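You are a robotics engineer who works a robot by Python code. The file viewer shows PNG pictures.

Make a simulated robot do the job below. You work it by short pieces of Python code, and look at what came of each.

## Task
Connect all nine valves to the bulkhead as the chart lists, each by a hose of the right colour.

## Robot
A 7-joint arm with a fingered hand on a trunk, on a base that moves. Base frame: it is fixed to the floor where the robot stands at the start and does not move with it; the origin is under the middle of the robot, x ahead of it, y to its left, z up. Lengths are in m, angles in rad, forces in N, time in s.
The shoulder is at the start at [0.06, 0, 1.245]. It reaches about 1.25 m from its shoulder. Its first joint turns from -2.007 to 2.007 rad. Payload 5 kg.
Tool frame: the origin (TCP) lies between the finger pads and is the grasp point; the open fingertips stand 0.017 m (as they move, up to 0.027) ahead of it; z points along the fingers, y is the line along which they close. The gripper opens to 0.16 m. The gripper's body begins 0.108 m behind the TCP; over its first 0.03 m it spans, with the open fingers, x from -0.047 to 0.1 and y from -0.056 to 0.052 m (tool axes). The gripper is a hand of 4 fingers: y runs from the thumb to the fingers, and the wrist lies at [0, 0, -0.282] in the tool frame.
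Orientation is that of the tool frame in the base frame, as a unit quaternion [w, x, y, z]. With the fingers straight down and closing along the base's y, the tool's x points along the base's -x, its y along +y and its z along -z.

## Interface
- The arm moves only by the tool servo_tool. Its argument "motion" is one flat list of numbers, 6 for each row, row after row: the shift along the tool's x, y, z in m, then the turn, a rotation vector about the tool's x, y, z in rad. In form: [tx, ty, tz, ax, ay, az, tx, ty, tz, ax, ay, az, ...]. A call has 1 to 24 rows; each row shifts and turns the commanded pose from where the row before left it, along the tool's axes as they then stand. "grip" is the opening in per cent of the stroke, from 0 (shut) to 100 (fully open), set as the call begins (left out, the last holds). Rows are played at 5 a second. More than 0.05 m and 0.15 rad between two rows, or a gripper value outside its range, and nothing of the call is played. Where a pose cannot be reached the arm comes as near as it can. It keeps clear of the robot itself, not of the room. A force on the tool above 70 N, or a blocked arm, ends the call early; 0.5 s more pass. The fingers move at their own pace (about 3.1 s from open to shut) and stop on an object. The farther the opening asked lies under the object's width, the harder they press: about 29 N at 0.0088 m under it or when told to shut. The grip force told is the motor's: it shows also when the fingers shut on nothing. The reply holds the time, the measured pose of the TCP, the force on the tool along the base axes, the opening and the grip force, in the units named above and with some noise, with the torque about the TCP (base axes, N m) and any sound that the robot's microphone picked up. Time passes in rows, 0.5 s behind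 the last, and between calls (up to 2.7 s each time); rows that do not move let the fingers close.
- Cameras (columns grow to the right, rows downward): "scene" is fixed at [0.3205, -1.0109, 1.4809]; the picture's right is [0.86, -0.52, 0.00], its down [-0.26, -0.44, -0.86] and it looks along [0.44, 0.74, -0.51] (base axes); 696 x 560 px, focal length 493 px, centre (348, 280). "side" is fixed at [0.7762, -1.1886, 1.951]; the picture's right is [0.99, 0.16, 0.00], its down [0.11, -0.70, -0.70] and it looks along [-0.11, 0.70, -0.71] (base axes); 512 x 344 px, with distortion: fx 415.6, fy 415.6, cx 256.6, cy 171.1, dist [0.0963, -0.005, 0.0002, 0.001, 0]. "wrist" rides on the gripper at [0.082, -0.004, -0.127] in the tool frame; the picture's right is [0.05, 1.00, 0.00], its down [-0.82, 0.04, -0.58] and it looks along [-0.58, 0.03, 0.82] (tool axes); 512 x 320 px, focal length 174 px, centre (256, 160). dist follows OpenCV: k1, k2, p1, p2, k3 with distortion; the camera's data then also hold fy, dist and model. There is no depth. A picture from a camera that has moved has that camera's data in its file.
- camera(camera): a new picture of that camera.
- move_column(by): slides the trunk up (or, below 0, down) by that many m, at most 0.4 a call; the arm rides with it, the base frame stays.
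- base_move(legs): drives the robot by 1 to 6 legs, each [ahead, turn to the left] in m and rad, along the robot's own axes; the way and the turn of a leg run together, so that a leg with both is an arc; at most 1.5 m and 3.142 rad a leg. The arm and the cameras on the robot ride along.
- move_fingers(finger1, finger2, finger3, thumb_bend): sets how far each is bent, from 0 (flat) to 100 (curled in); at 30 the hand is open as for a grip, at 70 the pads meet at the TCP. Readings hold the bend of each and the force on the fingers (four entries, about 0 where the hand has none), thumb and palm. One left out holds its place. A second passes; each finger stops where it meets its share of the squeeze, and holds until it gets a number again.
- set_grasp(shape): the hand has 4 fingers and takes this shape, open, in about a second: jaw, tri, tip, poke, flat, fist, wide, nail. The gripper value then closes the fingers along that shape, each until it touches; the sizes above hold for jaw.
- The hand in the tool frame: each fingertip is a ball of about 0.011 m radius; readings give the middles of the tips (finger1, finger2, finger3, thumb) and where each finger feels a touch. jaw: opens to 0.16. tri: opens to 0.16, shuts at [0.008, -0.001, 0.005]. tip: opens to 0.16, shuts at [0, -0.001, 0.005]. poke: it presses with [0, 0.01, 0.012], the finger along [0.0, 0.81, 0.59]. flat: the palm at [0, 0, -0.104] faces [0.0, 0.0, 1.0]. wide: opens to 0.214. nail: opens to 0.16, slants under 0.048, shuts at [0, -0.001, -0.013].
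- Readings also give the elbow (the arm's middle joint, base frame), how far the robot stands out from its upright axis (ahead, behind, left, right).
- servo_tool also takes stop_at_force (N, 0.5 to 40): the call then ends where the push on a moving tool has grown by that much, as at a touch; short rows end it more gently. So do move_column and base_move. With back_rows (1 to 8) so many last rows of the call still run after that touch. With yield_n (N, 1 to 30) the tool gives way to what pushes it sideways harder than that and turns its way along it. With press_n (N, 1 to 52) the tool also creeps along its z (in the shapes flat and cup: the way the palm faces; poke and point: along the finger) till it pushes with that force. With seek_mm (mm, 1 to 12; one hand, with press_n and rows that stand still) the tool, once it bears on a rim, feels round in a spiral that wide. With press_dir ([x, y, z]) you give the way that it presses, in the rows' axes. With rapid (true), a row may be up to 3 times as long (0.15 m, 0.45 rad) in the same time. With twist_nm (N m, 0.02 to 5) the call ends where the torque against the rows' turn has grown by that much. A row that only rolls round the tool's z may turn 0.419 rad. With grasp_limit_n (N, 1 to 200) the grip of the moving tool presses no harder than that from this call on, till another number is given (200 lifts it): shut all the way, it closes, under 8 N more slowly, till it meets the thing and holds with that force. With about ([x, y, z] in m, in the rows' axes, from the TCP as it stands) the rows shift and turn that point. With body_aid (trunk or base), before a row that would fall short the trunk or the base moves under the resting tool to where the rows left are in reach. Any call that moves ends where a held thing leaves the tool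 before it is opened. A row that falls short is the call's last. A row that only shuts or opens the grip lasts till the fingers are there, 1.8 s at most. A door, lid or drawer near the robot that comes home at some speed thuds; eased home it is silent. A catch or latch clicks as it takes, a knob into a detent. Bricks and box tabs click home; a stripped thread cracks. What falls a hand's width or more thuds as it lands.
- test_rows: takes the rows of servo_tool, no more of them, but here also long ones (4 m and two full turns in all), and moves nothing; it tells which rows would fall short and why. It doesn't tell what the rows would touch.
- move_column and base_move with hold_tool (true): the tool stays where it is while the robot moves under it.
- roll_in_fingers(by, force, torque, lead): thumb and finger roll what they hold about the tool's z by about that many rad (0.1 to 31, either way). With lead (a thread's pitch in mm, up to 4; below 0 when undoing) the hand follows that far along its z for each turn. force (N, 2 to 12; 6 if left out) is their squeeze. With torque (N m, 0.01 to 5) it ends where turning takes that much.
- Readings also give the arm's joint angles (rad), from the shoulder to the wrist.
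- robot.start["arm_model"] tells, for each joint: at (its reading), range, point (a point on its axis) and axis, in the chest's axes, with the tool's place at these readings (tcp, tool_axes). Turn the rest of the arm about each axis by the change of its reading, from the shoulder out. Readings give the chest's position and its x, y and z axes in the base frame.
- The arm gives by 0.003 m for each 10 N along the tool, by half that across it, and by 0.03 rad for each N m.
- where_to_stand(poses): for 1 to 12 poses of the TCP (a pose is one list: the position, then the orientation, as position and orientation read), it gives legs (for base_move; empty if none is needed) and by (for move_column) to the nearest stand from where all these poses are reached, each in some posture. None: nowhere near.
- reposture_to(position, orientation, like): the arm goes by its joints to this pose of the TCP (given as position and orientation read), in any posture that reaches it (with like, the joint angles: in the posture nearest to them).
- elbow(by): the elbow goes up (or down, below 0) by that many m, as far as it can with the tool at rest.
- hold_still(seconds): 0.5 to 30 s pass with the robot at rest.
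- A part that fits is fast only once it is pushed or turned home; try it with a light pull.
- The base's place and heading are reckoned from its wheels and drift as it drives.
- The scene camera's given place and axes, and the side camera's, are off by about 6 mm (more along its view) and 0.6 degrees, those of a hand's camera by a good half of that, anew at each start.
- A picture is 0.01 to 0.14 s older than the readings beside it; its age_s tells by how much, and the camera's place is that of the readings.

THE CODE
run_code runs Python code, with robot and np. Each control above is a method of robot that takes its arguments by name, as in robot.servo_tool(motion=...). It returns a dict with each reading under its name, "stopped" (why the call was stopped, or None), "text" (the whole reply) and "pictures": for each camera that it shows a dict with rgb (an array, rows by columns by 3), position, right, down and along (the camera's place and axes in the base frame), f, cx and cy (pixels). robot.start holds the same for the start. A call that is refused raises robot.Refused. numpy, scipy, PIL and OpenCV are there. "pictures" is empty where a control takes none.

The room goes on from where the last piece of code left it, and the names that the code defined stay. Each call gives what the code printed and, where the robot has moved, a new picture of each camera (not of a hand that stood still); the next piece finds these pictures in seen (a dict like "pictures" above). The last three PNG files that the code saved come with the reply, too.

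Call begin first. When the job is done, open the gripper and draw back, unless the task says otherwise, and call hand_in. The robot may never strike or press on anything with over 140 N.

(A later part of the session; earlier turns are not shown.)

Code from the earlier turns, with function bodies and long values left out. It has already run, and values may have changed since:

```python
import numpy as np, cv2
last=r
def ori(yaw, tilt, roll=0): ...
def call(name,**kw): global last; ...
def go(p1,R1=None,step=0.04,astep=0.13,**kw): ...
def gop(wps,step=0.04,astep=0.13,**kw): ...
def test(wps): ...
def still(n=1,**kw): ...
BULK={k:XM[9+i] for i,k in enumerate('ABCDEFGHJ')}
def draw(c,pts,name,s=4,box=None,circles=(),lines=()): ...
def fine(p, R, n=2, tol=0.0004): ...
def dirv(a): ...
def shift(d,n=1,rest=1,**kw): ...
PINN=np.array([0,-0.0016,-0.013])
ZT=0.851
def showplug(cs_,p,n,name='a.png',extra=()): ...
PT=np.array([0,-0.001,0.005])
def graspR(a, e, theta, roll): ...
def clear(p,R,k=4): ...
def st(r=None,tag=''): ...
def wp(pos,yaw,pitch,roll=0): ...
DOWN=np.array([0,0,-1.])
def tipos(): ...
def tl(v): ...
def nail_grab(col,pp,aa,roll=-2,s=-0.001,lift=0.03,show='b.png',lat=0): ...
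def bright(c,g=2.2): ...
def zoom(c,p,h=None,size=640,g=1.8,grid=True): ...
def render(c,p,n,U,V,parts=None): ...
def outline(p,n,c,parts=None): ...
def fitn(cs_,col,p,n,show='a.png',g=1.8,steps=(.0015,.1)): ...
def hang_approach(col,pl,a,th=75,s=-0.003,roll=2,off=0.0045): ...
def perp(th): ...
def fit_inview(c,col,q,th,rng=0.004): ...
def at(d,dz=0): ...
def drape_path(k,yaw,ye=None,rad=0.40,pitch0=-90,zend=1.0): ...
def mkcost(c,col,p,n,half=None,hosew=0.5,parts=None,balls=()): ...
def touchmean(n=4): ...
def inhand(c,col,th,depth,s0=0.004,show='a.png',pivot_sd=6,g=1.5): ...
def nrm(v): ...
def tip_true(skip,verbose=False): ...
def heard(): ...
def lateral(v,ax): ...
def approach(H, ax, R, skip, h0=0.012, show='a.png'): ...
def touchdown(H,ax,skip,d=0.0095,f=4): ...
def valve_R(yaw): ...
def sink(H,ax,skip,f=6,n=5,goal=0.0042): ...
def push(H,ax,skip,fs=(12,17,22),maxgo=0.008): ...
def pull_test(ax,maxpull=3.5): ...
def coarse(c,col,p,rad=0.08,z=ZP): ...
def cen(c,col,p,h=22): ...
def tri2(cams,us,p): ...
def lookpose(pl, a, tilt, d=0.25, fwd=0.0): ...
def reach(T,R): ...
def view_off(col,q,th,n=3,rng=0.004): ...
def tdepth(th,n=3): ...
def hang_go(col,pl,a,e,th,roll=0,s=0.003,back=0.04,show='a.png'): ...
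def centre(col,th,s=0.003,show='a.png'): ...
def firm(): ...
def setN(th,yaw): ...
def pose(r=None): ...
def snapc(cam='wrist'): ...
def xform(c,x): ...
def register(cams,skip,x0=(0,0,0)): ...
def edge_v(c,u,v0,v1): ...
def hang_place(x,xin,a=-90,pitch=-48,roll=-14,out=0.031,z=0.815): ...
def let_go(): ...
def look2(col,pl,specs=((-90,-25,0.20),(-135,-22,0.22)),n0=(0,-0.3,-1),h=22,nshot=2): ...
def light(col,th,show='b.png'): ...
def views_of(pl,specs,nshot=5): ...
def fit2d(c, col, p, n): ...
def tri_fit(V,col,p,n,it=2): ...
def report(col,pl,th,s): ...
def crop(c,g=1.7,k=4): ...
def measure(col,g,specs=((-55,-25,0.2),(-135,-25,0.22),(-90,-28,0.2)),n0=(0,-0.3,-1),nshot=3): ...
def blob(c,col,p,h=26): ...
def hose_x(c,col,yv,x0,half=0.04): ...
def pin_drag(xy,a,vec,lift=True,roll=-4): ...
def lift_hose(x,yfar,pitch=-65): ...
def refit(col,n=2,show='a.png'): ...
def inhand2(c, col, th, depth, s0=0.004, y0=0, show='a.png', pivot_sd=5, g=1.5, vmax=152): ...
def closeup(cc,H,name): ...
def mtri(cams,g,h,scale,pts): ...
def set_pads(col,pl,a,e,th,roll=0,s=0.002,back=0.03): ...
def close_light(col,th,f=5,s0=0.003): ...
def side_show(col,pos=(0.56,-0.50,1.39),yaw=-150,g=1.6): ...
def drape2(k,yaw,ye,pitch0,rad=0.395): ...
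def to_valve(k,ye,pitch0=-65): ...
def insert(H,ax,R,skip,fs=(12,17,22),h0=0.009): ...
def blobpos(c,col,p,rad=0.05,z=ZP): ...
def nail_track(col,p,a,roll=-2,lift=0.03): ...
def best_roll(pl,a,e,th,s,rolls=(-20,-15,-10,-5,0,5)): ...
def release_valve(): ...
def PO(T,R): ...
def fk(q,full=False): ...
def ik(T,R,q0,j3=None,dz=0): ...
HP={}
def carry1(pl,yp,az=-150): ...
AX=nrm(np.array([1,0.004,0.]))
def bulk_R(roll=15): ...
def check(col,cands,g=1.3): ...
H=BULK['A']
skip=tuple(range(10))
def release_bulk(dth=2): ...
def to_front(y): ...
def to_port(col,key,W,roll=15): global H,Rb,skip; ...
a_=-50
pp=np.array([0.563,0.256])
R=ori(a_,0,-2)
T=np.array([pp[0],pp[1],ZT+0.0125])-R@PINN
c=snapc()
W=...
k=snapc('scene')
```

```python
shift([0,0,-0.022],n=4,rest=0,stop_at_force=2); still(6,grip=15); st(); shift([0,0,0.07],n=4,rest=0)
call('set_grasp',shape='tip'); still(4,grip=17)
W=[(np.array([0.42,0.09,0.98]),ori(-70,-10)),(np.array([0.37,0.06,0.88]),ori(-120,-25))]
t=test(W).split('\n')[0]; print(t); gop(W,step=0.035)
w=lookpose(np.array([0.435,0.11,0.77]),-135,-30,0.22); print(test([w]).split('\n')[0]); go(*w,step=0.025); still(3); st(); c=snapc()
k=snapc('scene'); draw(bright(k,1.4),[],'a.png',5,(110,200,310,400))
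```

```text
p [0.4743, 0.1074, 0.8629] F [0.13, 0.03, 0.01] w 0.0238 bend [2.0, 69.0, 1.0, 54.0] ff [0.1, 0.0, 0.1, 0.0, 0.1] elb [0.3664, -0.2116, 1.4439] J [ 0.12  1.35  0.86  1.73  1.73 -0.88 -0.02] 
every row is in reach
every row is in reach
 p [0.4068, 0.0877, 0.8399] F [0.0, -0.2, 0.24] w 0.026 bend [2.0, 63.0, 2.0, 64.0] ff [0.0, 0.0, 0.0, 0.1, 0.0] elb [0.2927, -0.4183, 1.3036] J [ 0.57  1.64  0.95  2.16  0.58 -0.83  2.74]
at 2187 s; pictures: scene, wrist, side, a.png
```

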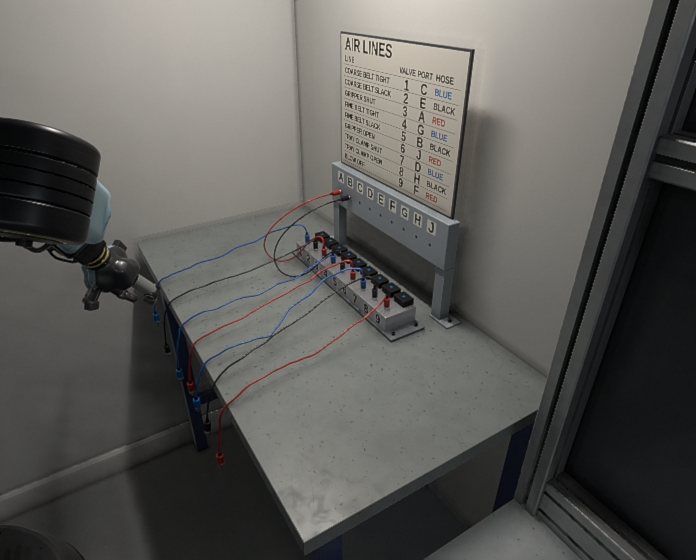

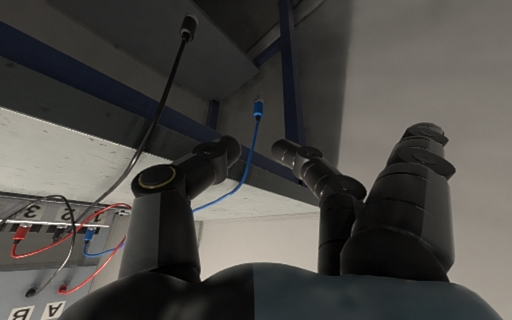

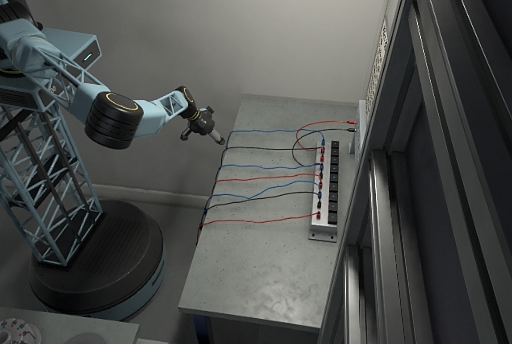

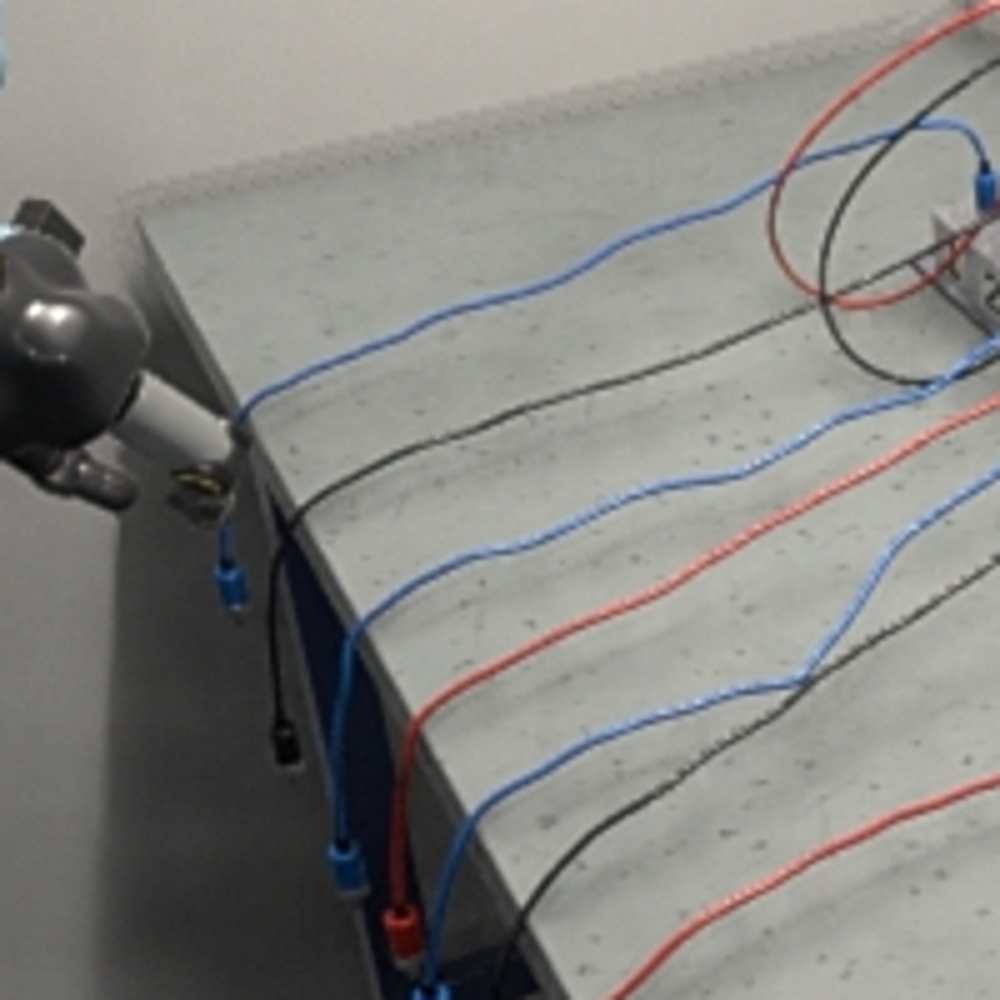

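```python
g=tri2([c,k],[np.array([258,108.]),np.array([156,317.])],np.array([0.435,0.11,0.77])); print(g)
SP=((-112,-30,0.24),(-148,-30,0.21),(-135,-32,0.205))
pl,nn,V=measure('b',g,specs=SP,n0=(-0.1,0,-1)); st()
for az in (-135,-140,-145):
    R=graspR(az,-90,58,0); T=pl-0.003*DOWN-R@PT; print(az,clear(T,R,2),test([(T,R)]).split('\n')[0])
```

```text
[0.4358 0.1149 0.7543]
view -112 -30 d 0.27 err [-0.     -0.0005 -0.001 ]
view -148 -30 d 0.21 err [0.0013 0.0011 0.0013]
view -135 -32 d 0.21 err [-0.0002 -0.0015 -0.0006]
   sd [0.0002 0.    ]
   sd [0. 0.]
   sd [0. 0.]
tri [0.4373 0.1154 0.7563] res [0.0003 0.0005 0.0008]
   sd [0.0001 0.    ]
   sd [0.     0.0002]
   sd [0. 0.]
tri [0.4371 0.115  0.756 ] res [0.0003 0.0005 0.0007]
[0.4371 0.115  0.756 ] [-0.1953 -0.1241 -0.9729] az -147.6 el -76.6
 p [0.4104, 0.093, 0.8184] F [0.27, 0.17, -0.05] w 0.026 bend [2.0, 63.0, 2.0, 64.0] ff [0.0, 0.1, 0.0, 0.0, 0.0] elb [0.2595, -0.4441, 1.225] J [ 0.65  1.8   1.01  2.13  0.57 -0.87  2.57] 
-135 [(-0.0125, 'thp', 'table'), (0.0088, 'thd', 'table')] every row is in reach
-140 [(-0.0069, 'thp', 'table'), (0.0103, 'thd', 'table')] every row is in reach
-145 [(-0.0012, 'thp', 'table'), (0.0122, 'thd', 'table')] every row is in reach
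at 2196 s; pictures: scene, wrist, side, a.png
```

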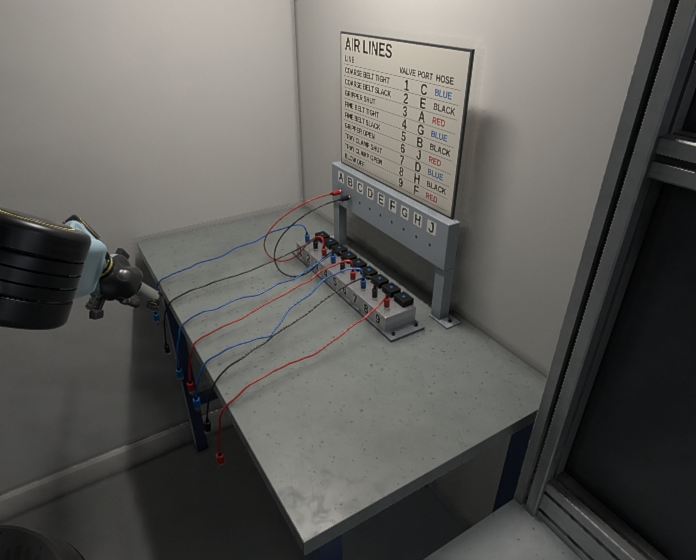

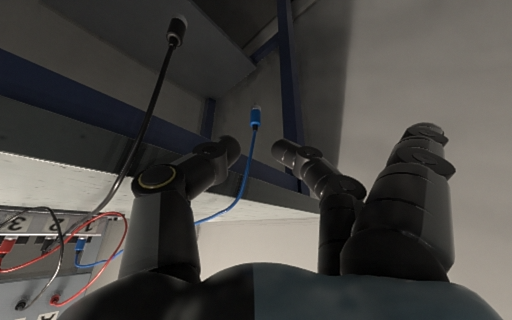

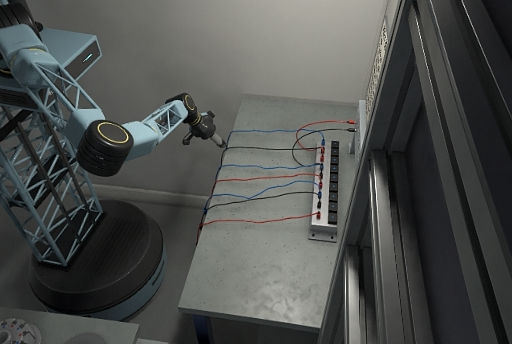

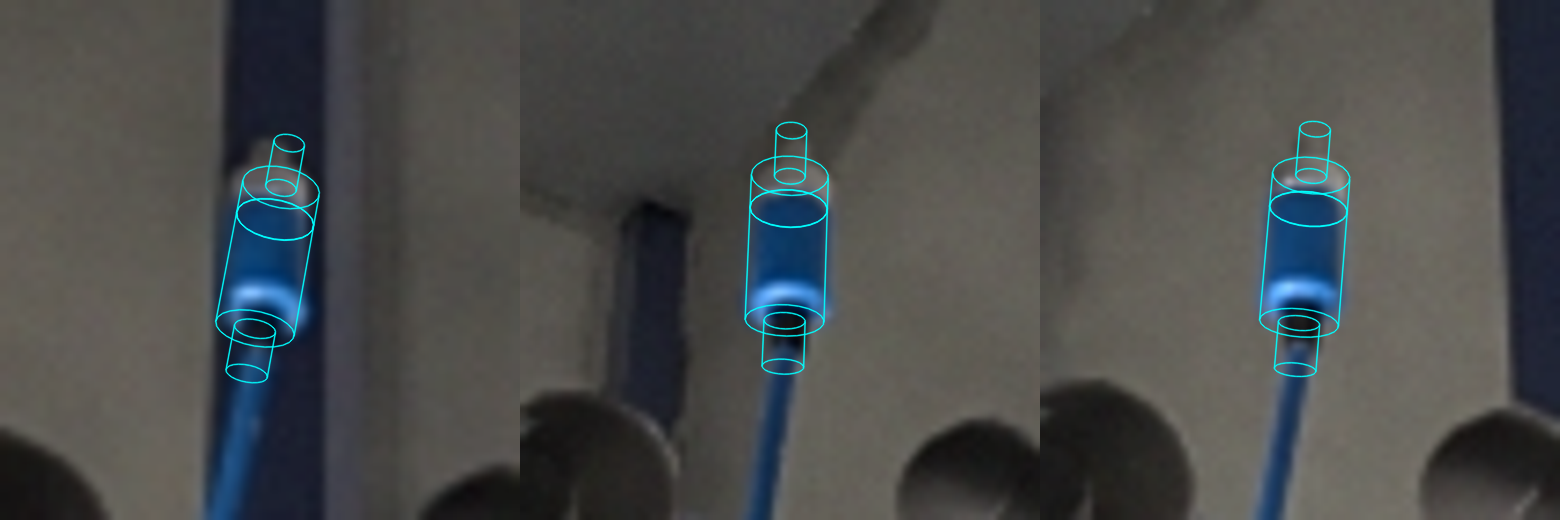

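```python
TH=58; AZ=-148
pl=tri_fit(V,'b',pl,DOWN,it=1)
c=set_pads('b',pl+0.0015*dirv(AZ),AZ,-90,TH,roll=0,s=0.0035,back=0.035); st()
d,Q,N=close_light('b',TH,5); print(d,Q,N,last['touch'])
```

```text
sd [0.0001 0.    ]
   sd [0.     0.0001]
   sd [0. 0.]
tri [0.4374 0.1152 0.7563] res [0.0006 0.0004 0.001 ]
clear [(0.0033, 'thp', 'table'), (0.0136, 'thd', 'table'), (0.0212, 'thm', 'table')] reach 0.586
  predicted axial -0.0004 lat -0.0022 depth 0.0014 | seen-minus-predicted axial -0.0003 lat -0.0000 yaw 1.5 w 0.026 [0.1, 0.1, 0.0, 0.0, 0.1, 0.0] None
  predicted axial 0.0010 lat -0.0002 depth -0.0013 | seen-minus-predicted axial -0.0018 lat -0.0003 yaw 1.8 w 0.026 [0.1, 0.1, 0.0, 0.1, 0.0, 0.1] None
 p [0.4327, 0.1191, 0.7644] F [0.6, 0.3, -0.6] w 0.026 bend [2.0, 63.0, 2.0, 64.0] ff [0.1, 0.1, 0.0, 0.1, 0.0] elb [0.2852, -0.3817, 1.1954] J [ 0.53  1.87  0.97  2.01  0.43 -0.97  2.88] 
 p [0.4326, 0.1191, 0.7643] F [0.08, -0.03, 0.04] w 0.1212 bend [9.0, 68.0, 16.0, 69.0] ff [0.1, 5.4, 0.1, 0.1, 5.5] elb [0.2852, -0.3817, 1.1954] J [ 0.53  1.87  0.97  2.01  0.43 -0.97  2.88] 
depth 0.00024488607531027005
in hand s 0.0044 y -0.0003 yaw 0.6 theta 53.3 -234.5
0.00024488607531027005 [ 0.0024 -0.0003  0.0079] [0.5977 0.0103 0.8017] [None, [0.0009, 0.0063, 0.0065], None, [-0.0013, -0.0062, 0.0045]]
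at 2208 s; pictures: scene, wrist, side, a.png, b.png
```

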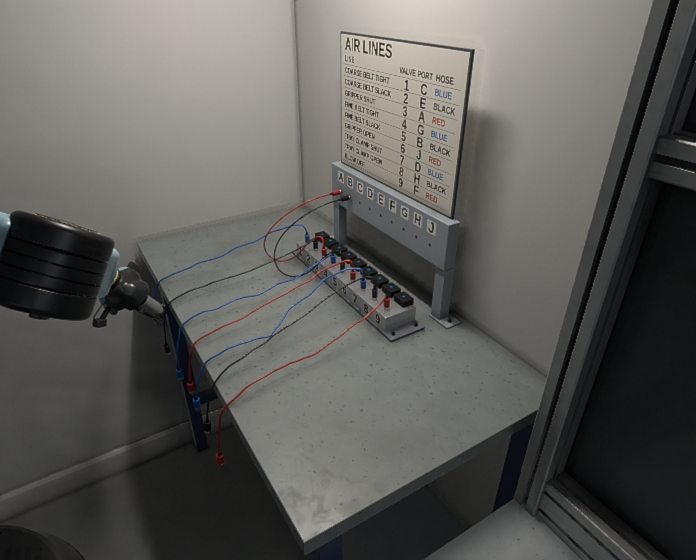

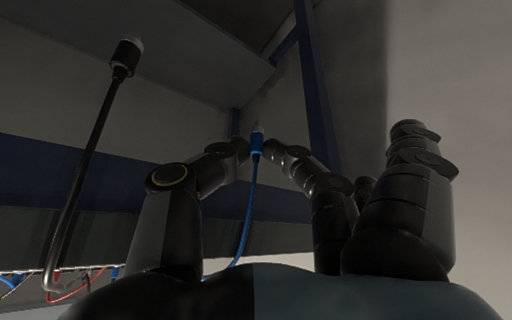

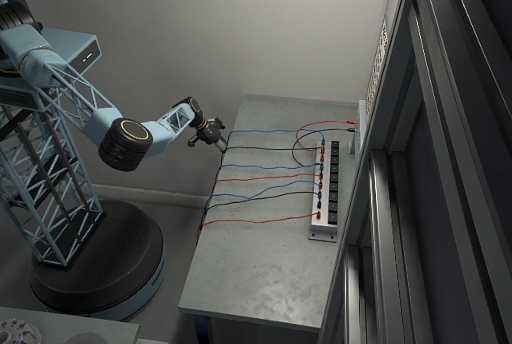

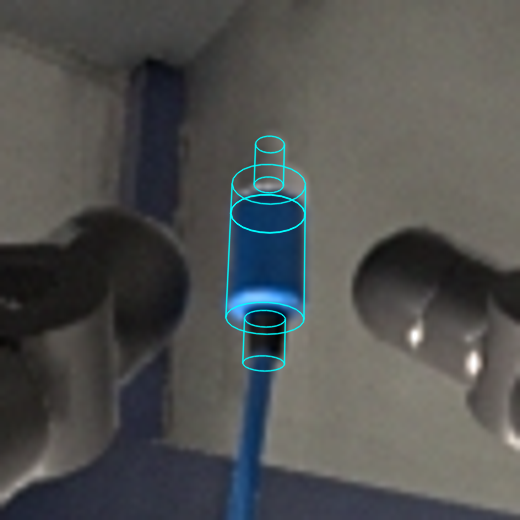

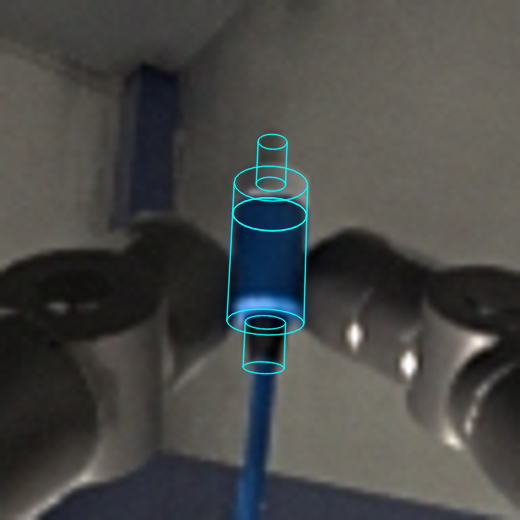

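```python
still(3,grip=0,grasp_limit_n=12); firm()
N=setN(TH,0)
W=carry1(pl,BULK['C'][1],az=AZ); W[0]=wp((pl[0]-0.02,pl[1]-0.005,pl[2]+0.015),AZ+3,-88); W[1]=wp((0.41,pl[1]-0.01,0.86),AZ+8,-75); print(test(W).split('\n')[0],[clear(*w,1) for w in W])
gop(W,step=0.016,astep=0.1); still(1); st()
```

```text
firm p [0.4326, 0.1191, 0.7643] F [0.0, 0.1, -0.04] w 0.1301 bend [0.0, 68.0, 2.0, 68.0] ff [0.0, 27.6, 0.0, 0.0, 27.6] elb [0.2852, -0.3817, 1.1954] J [ 0.53  1.87  0.97  2.01  0.43 -0.97  2.88] 
every row is in reach [[(0.0162, 'thp', 'table')], [(0.0253, 'th', 'table')], [(0.1097, 'th', 'table')], [(0.1732, 'wr', 'lwall')], [(0.2039, 'wr', 'lwall')], [(0.1936, 'th', 'bulk')]]
 p [0.7339, -0.0457, 1.1048] F [-0.64, -0.14, -0.26] w 0.1302 bend [0.0, 68.0, 2.0, 68.0] ff [0.0, 27.5, 0.1, 0.0, 27.5] elb [0.2925, -0.3867, 1.5036] J [ 0.52  1.25  1.13  1.82  0.81 -0.9   0.09]
at 2223 s; pictures: scene, wrist, side
```

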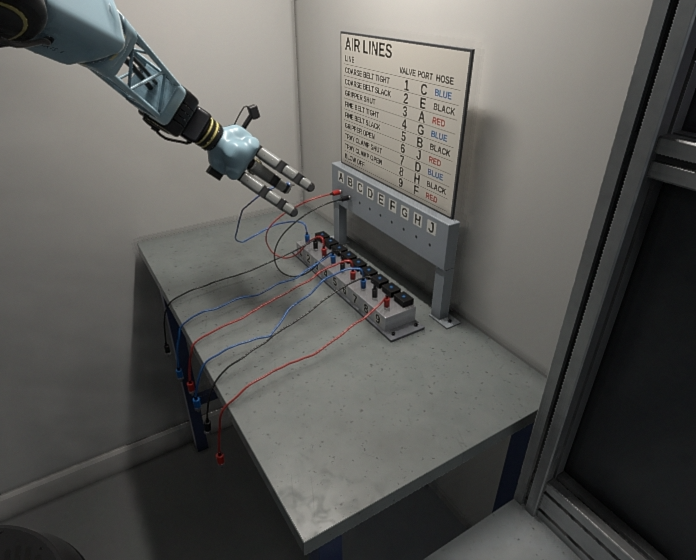

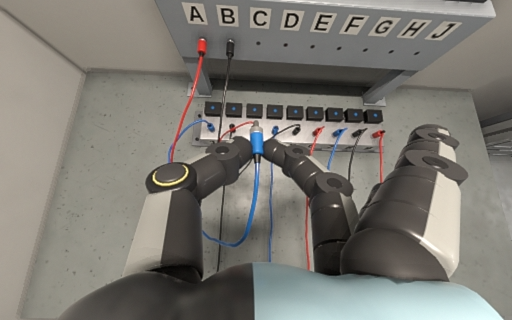

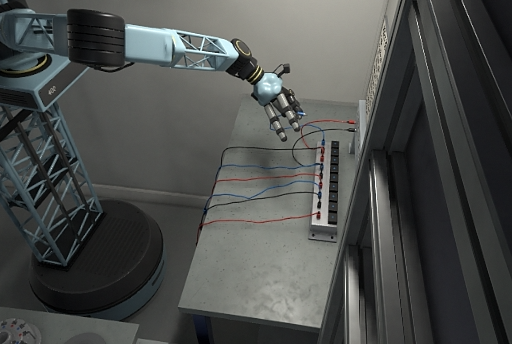

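```python
q,n_=to_port('b','C',[],roll=18)
```

```text
[(0.0076, 'th', 'bulk'), (0.0077, 'f2', 'bulk'), (0.0092, 'f1', 'bulk')] 0.8066663130796008
every row is in reach
 p [0.8961, -0.0439, 1.0246] F [-0.32, 0.09, 0.04] w 0.1301 bend [0.0, 68.0, 2.0, 68.0] ff [0.0, 27.4, 0.1, 0.1, 27.2] elb [0.3255, -0.3688, 1.3342] J [ 0.46  1.58  1.18  1.35  0.48 -0.55  0.24] 
in hand s 0.0051 y 0.0001 yaw -3.0 theta 53.0 -175.6
in hand s 0.0050 y 0.0001 yaw -2.9 theta 53.8 -173.7
depth 0.0007170636398142184 [0.0024 0.0001 0.0087] [ 0.5949 -0.052   0.8021]
locate err [ 0.0014  0.0004 -0.0002 -0.0004  0.0007 -0.0001] [(12, 0.1), (13, 0.1), (14, 0.3), (15, 0.2), (18, 0.1), (19, 0.1), (20, 0.1), (25, 0.2)]
[-0.0107  0.0018  0.0011]
at 2228 s; pictures: scene, wrist, side, b.png, a.png
```

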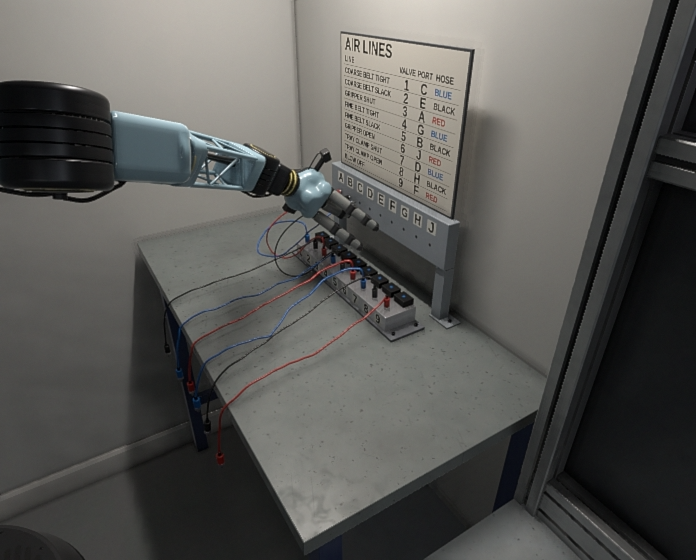

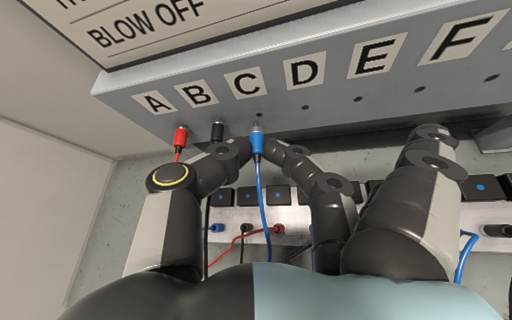

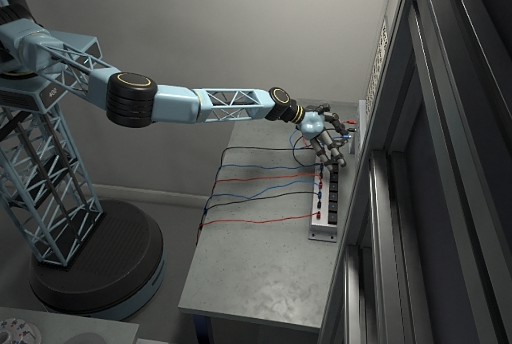

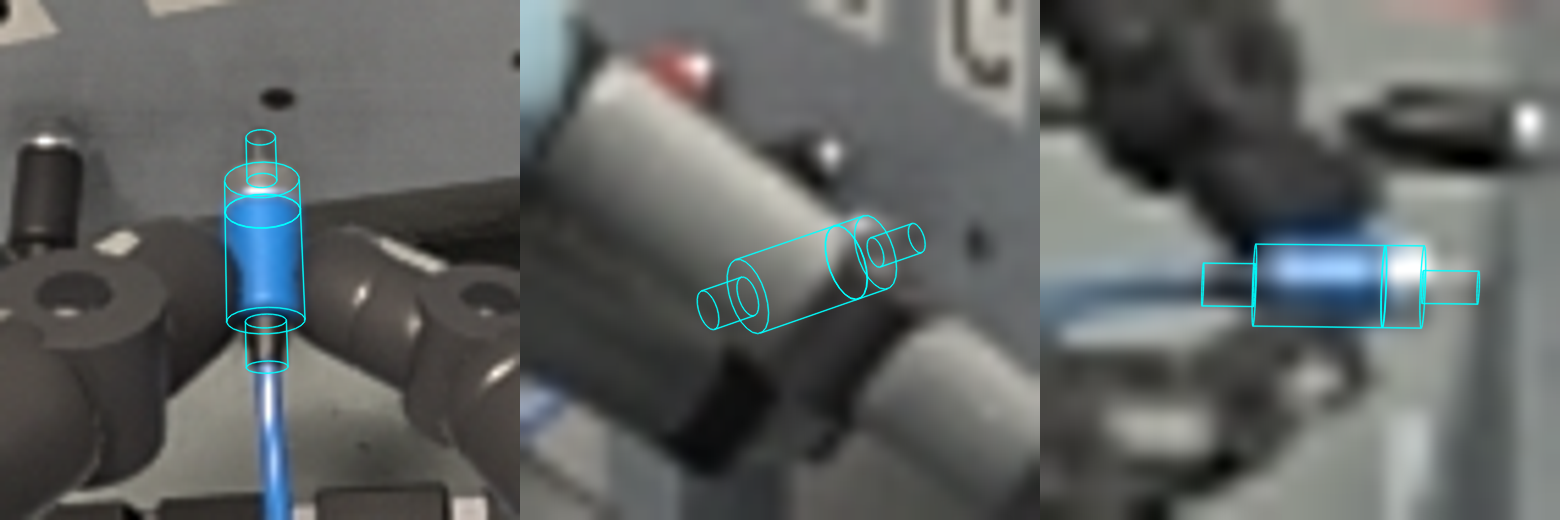

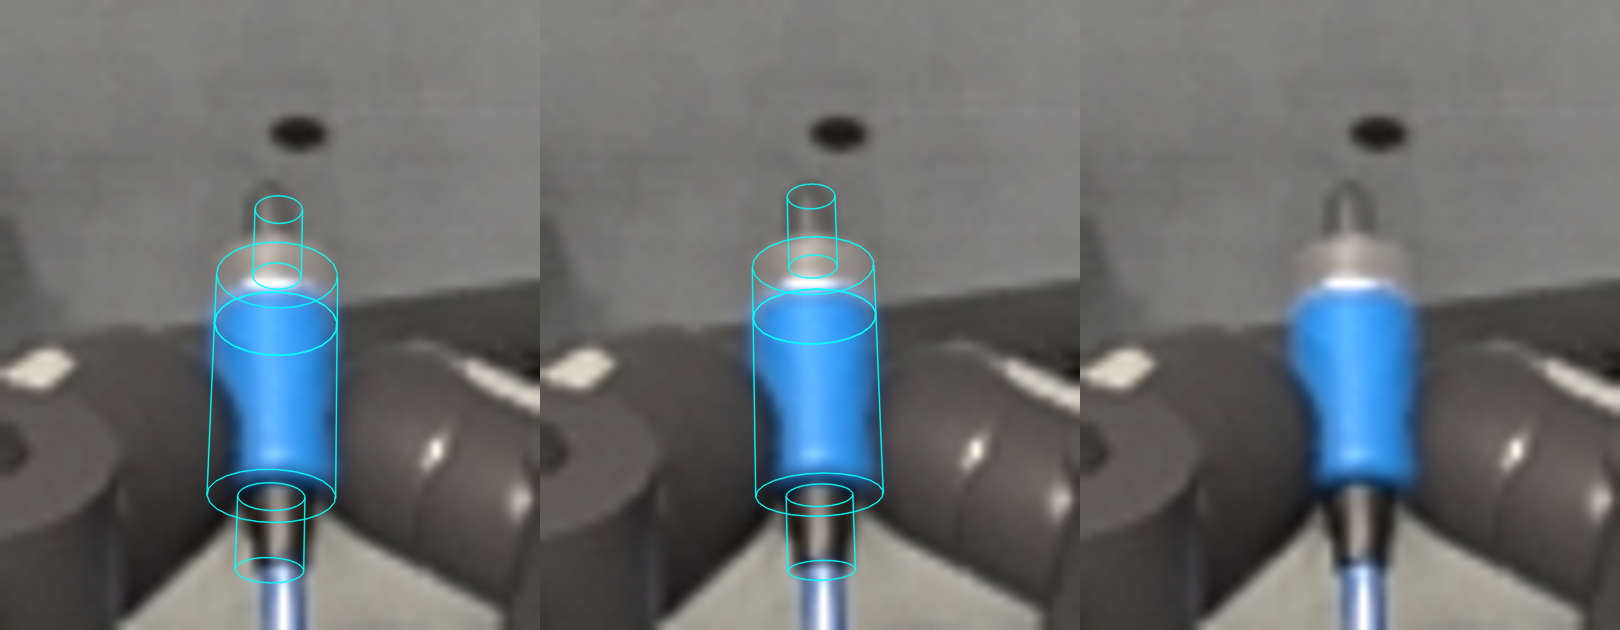

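```python
Q=q+[0,-0.0002,0]; N=setN(56,-3); Rb=bulk_R(18)
res=insert(H,AX,Rb,skip,fs=(12,17,22)); print(res)
if res: release_bulk(1)
```

```text
locate err [ 0.0002  0.0008 -0.0004  0.0001  0.      0.0001] [(12, 0.1), (13, 0.1), (14, 0.1), (15, 0.1), (18, 0.1), (19, 0.1), (20, 0.0), (25, 0.2)]
  gap 0.0066 lateral [-0.      0.0004  0.0001]
  gap 0.0070 lateral [ 0.     -0.0006 -0.0003]
  gap 0.0027 lateral [-0.      0.0001 -0.0003]
STOPPED stopped in row 7: the force on the tool changed by as much as was asked; the commanded pose now lies on the row's line, as far along as the tool got
  depth 0.0025 lateral [-0.      0.0005 -0.0006] F [-1.11, -0.43, -2.15]
  depth 0.0026 lat [-0.      0.0007 -0.0003] F [-4.32 -0.78 -2.41] ff 29.3 False
  push 12 gone 0.0039 [-10.0, -1.6, -2.2] ff 30.7 28.0  
  push 17 gone 0.0071 [-11.4, -1.4, -3.9] ff 31.3 28.1 SNAP 
True depth 0.009755960787993668 [-0.      0.0007 -0.0003] [None, [0.0012, 0.0064, 0.006], None, [-0.0005, -0.0047, 0.0039]]
  pull (push N, back m): [(2.3, 0.0005), (-2.2, -0.0005), (-5.1, -0.0003)] HELD
True
  open [0.0, 0.0, 0.0, 0.0, 0.0, 0.0] [0.6, -0.7, -0.1] None False
 p [0.7973, -0.0656, 1.1351] F [-0.9, 0.5, 0.3] w 0.134 bend [0.0, 62.0, 0.0, 67.0] ff [0.0, 0.0, 0.0, 0.0, 0.1] elb [0.28, -0.4303, 1.452] J [ 0.62  1.36  1.22  1.72  0.63 -0.72  0.3 ]
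at 2246 s; pictures: scene, wrist, side, a.png, b.png, c.png
```

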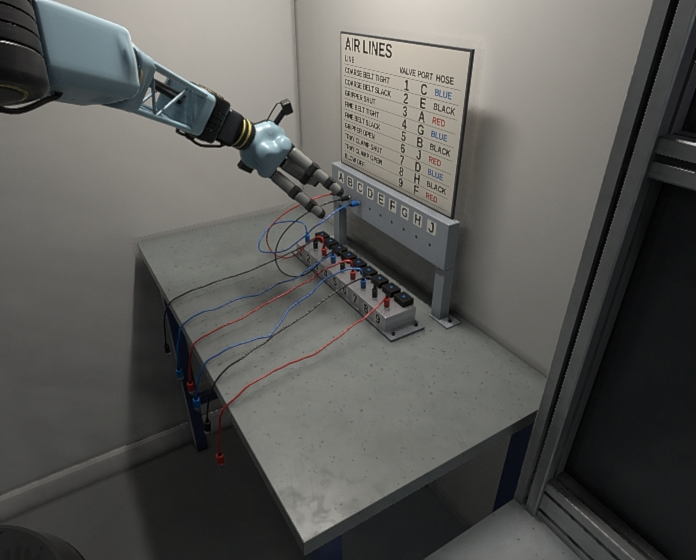

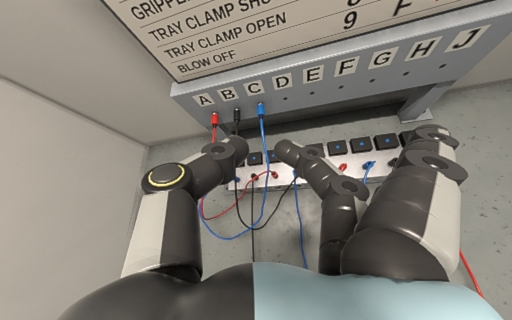

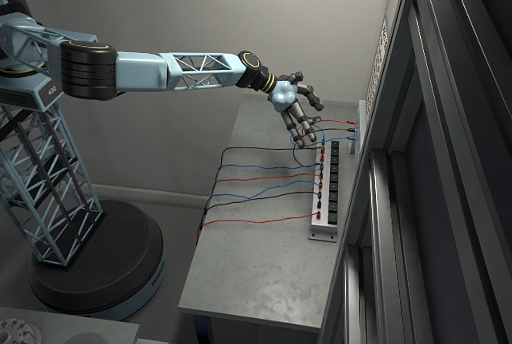

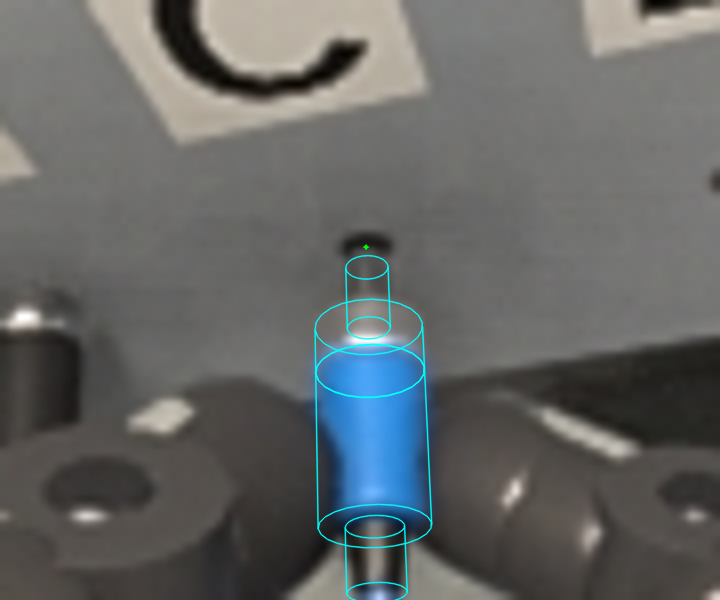

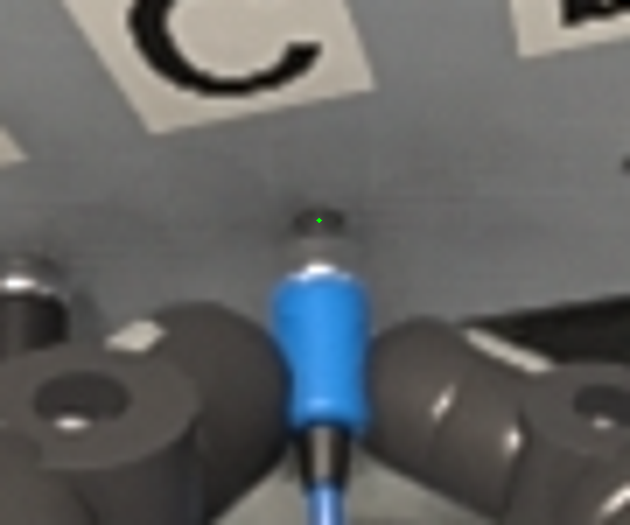

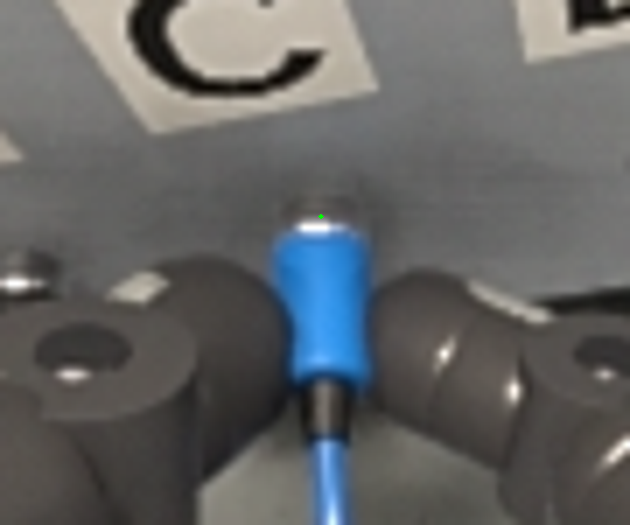

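```python
go(np.array([0.70,-0.15,1.16]),ori(0,25)); call('set_grasp',shape='tip'); still(3,grip=17)
to_front(-0.24)
SP=((-125,-32,0.24),(-168,-30,0.21),(-148,-32,0.21))
pl,nn,V=measure('b',HP['b7']+[0,0,0.003],specs=SP,n0=(-0.1,0,-1)); st()
pl=tri_fit(V,'b',pl,DOWN,it=1); showplug([bright(v[0],1.8) for v in V],pl,DOWN,'a.png')
```

```text
every row is in reach
view -125 -32 d 0.24 err [0.0006 0.0001 0.0006]
view -168 -30 d 0.21 err [-0.0003 -0.0001  0.001 ]
view -148 -32 d 0.21 err [0.    0.001 0.   ]
   sd [0.0001 0.    ]
   sd [0. 0.]
   sd [0. 0.]
tri [ 0.4352 -0.2502  0.7685] res [0.0005 0.0004 0.0009]
   sd [0. 0.]
   sd [0.     0.0001]
   sd [0. 0.]
tri [ 0.4349 -0.2507  0.7688] res [0.0004 0.0003 0.0007]
[ 0.4349 -0.2507  0.7688] [-0.1828 -0.077  -0.9801] az -157.1 el -78.6
 p [0.4069, -0.2622, 0.8353] F [-0.37, 0.15, 0.14] w 0.0283 bend [2.0, 63.0, 2.0, 63.0] ff [0.1, 0.0, 0.1, 0.0, 0.0] elb [-0.0046, -0.6257, 1.3024] J [ 1.31  1.64  0.93  2.15  0.82 -0.58  2.11] 
   sd [0. 0.]
   sd [0. 0.]
   sd [0.     0.0002]
tri [ 0.4355 -0.2503  0.7684] res [0.0004 0.0004 0.0008]
at 2262 s; pictures: scene, wrist, side, a.png
```

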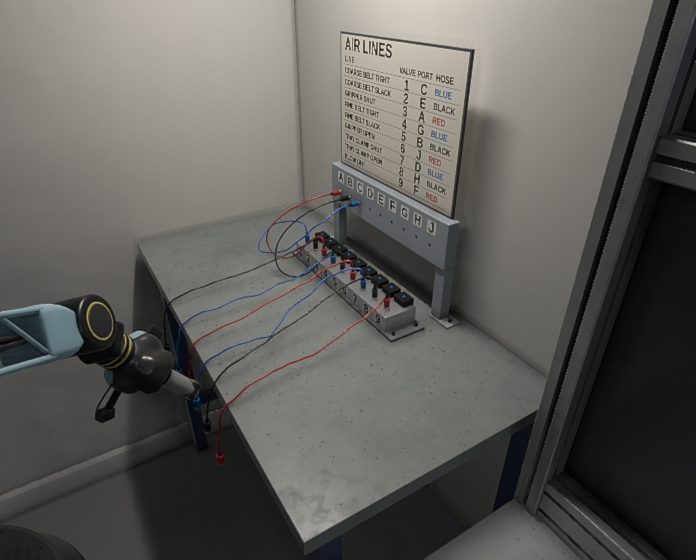

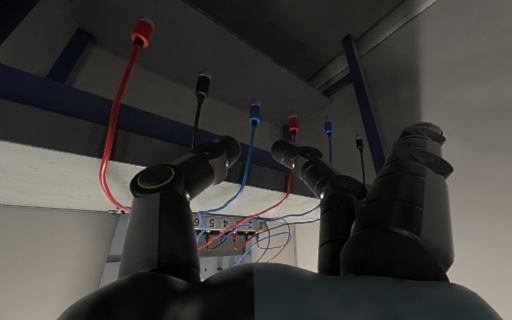

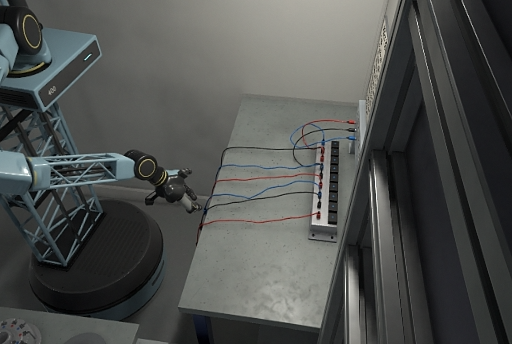

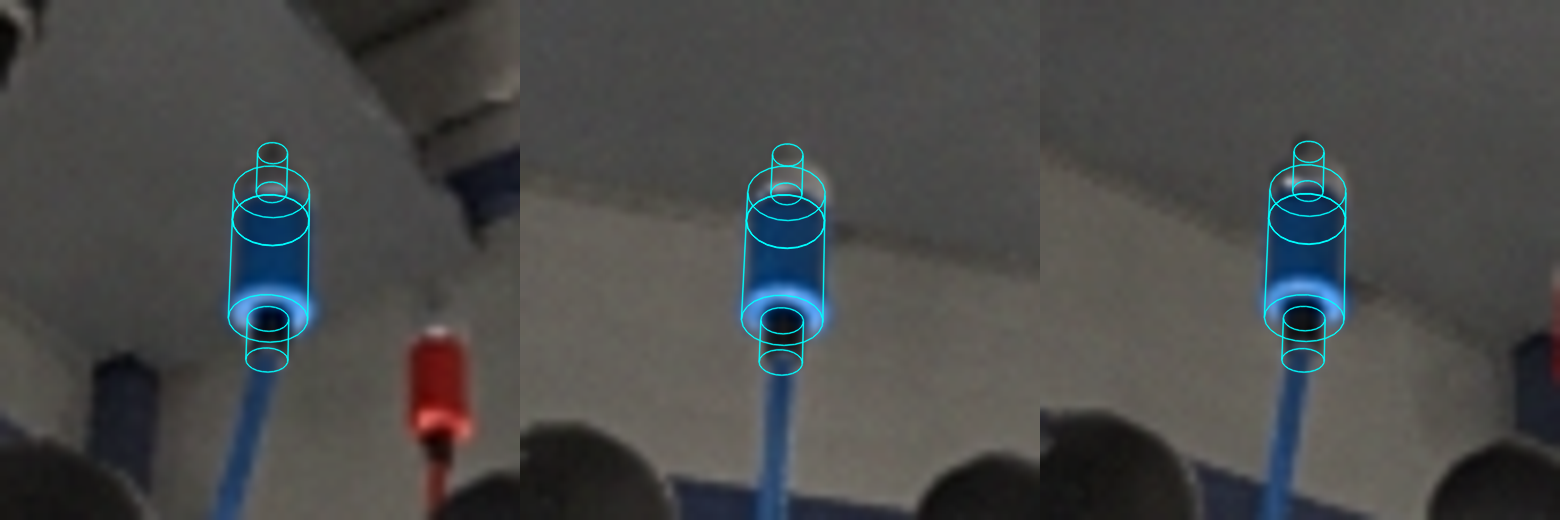

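```python
TH=58; AZ=-155
c=set_pads('b',pl+0.001*dirv(AZ),AZ,-90,TH,roll=0,s=0.0035,back=0.035); st()
d,Q,N=close_light('b',TH,5); print(d,Q,N,last['touch'])
```

```text
clear [(0.0125, 'thd', 'table'), (0.0129, 'thp', 'table'), (0.0152, 'thm', 'table')] reach 0.569
  predicted axial -0.0008 lat -0.0005 depth 0.0008 | seen-minus-predicted axial -0.0011 lat -0.0008 yaw 1.4 w 0.0283 [0.0, 0.1, 0.0, 0.0, 0.0, 0.0] None
  predicted axial 0.0015 lat 0.0004 depth -0.0001 | seen-minus-predicted axial -0.0019 lat -0.0005 yaw 1.3 w 0.0283 [0.0, 0.0, 0.1, 0.0, 0.0, 0.0] None
 p [0.4325, -0.2466, 0.7775] F [0.1, -0.1, 0.0] w 0.0283 bend [2.0, 63.0, 2.0, 63.0] ff [0.0, 0.0, 0.1, 0.0, 0.0] elb [-0.0001, -0.6086, 1.2109] J [ 1.3   1.82  0.95  2.06  0.66 -0.7   2.22] 
 p [0.4325, -0.2466, 0.7775] F [-0.02, 0.07, -0.08] w 0.1249 bend [7.0, 68.0, 7.0, 68.0] ff [0.0, 4.7, 0.0, 0.0, 4.7] elb [-0.0001, -0.6086, 1.2109] J [ 1.3   1.82  0.95  2.06  0.66 -0.7   2.22] 
depth -0.0015974496634091593
in hand s 0.0038 y -0.0013 yaw 0.7 theta 50.9 -220.6
-0.0015974496634091593 [ 0.0037 -0.0013  0.0062] [0.6312 0.0122 0.7755] [None, [0.0012, 0.0062, 0.0046], None, [0.001, -0.0073, 0.004]]
at 2272 s; pictures: scene, wrist, side, a.png, b.png
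```

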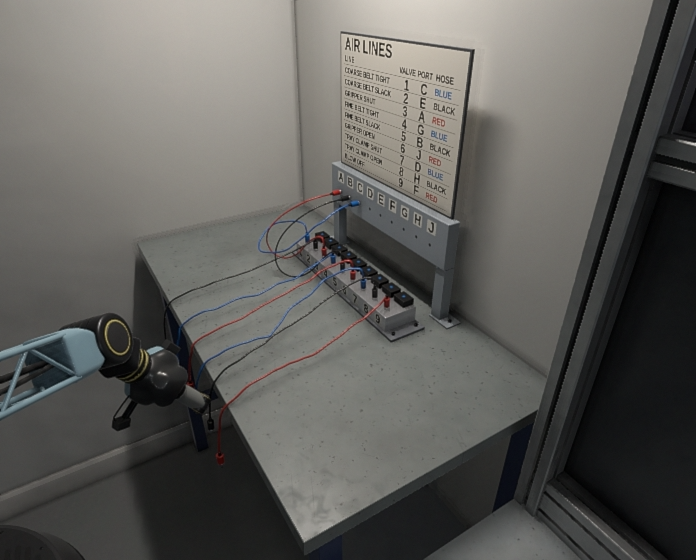

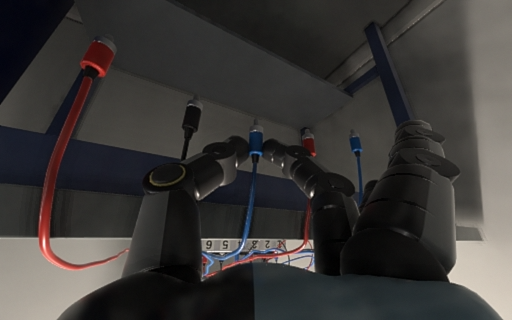

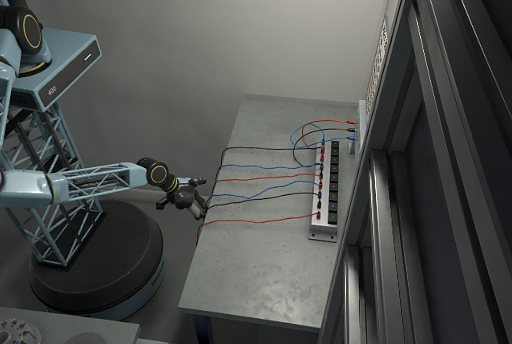

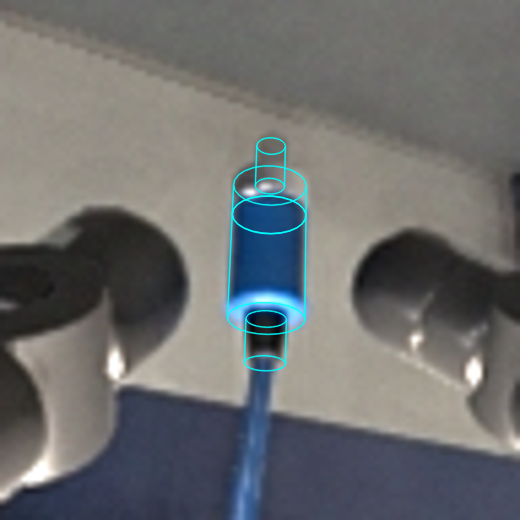

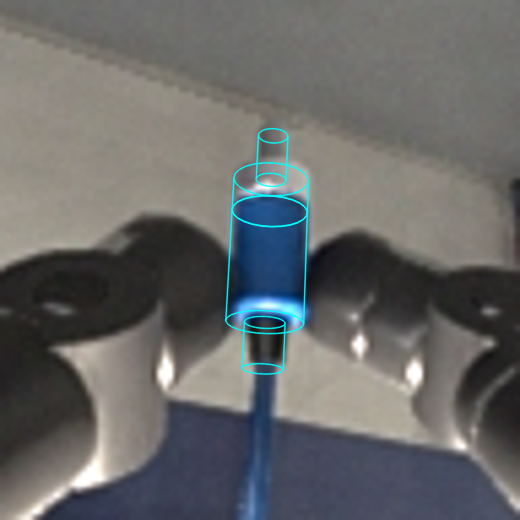

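```python
still(3,grip=0,grasp_limit_n=12); firm()
N=setN(TH,0)
def carry2(pl,yp,az):
    W=carry1(pl,yp,az=az); W[0]=wp((pl[0]-0.02,pl[1]-0.005,pl[2]+0.015),az+3,-88); W[1]=wp((0.405,pl[1]-0.005,0.86),az+8,-75); print(test(W).split('\n')[0],min(clear(*w,1) for w in W)); return W
W=carry2(pl,BULK['D'][1],AZ)
gop(W[:4],step=0.016,astep=0.1); still(1); st()
```

```text
firm p [0.4325, -0.2466, 0.7775] F [-0.08, -0.13, -0.2] w 0.1309 bend [0.0, 69.0, 1.0, 68.0] ff [0.0, 26.7, 0.0, 0.0, 26.3] elb [-0.0001, -0.6086, 1.2109] J [ 1.3   1.82  0.95  2.06  0.66 -0.7   2.22] 
every row is in reach [(0.0238, 'thm', 'table')]
 p [0.5632, -0.1937, 1.0749] F [0.17, 0.23, -0.54] w 0.1306 bend [0.0, 69.0, 1.0, 68.0] ff [0.1, 26.2, 0.0, 0.1, 25.5] elb [0.2785, -0.4066, 1.5121] J [ 0.58  1.24  1.17  1.65  1.78 -1.46  1.23]
at 2282 s; pictures: scene, wrist, side
```

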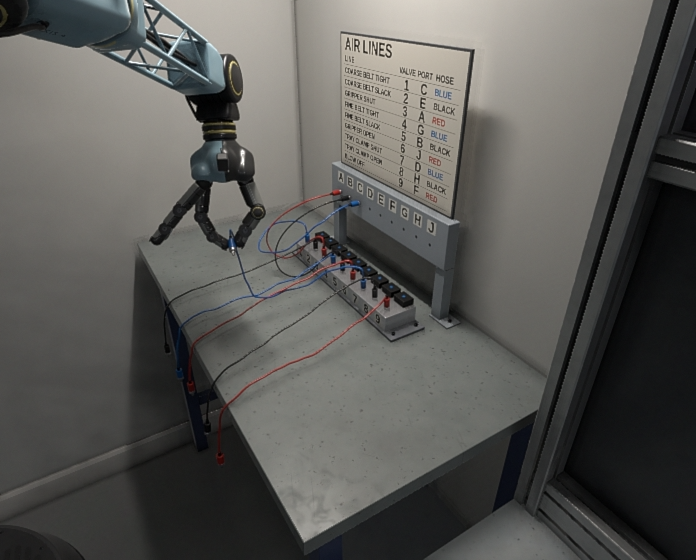

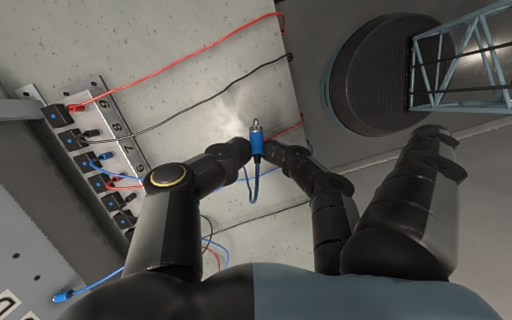

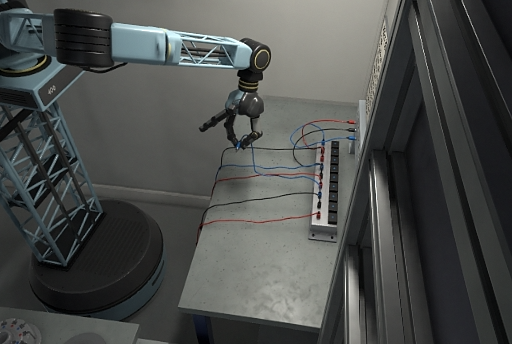

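```python
q,n_=to_port('b','D',W[4:],roll=18)
```

```text
[(0.0066, 'th', 'bulk'), (0.0067, 'f2', 'bulk'), (0.0082, 'f1', 'bulk')] 0.8072147772955042
every row is in reach
 p [0.8963, -0.0914, 1.0221] F [0.25, -0.07, 0.01] w 0.1302 bend [0.0, 69.0, 1.0, 68.0] ff [0.0, 25.9, 0.0, 0.0, 25.3] elb [0.3169, -0.3863, 1.3517] J [ 0.5   1.56  1.13  1.34  0.44 -0.48  0.29] 
in hand s 0.0041 y 0.0000 yaw -3.0 theta 50.7 -163.4
in hand s 0.0041 y -0.0000 yaw -2.9 theta 50.5 -163.2
depth -0.0029645860312744604 [0.0049 0.     0.0055] [ 0.6335 -0.0514  0.772 ]
locate err [ 0.0011 -0.0003 -0.0001 -0.0015  0.0005  0.0004] [(13, 0.0), (14, 0.1), (15, 0.1), (16, 0.1), (20, 0.1), (21, 0.1), (26, 0.2)]
[-0.0112  0.0009  0.0019]
at 2293 s; pictures: scene, wrist, side, b.png, a.png
```

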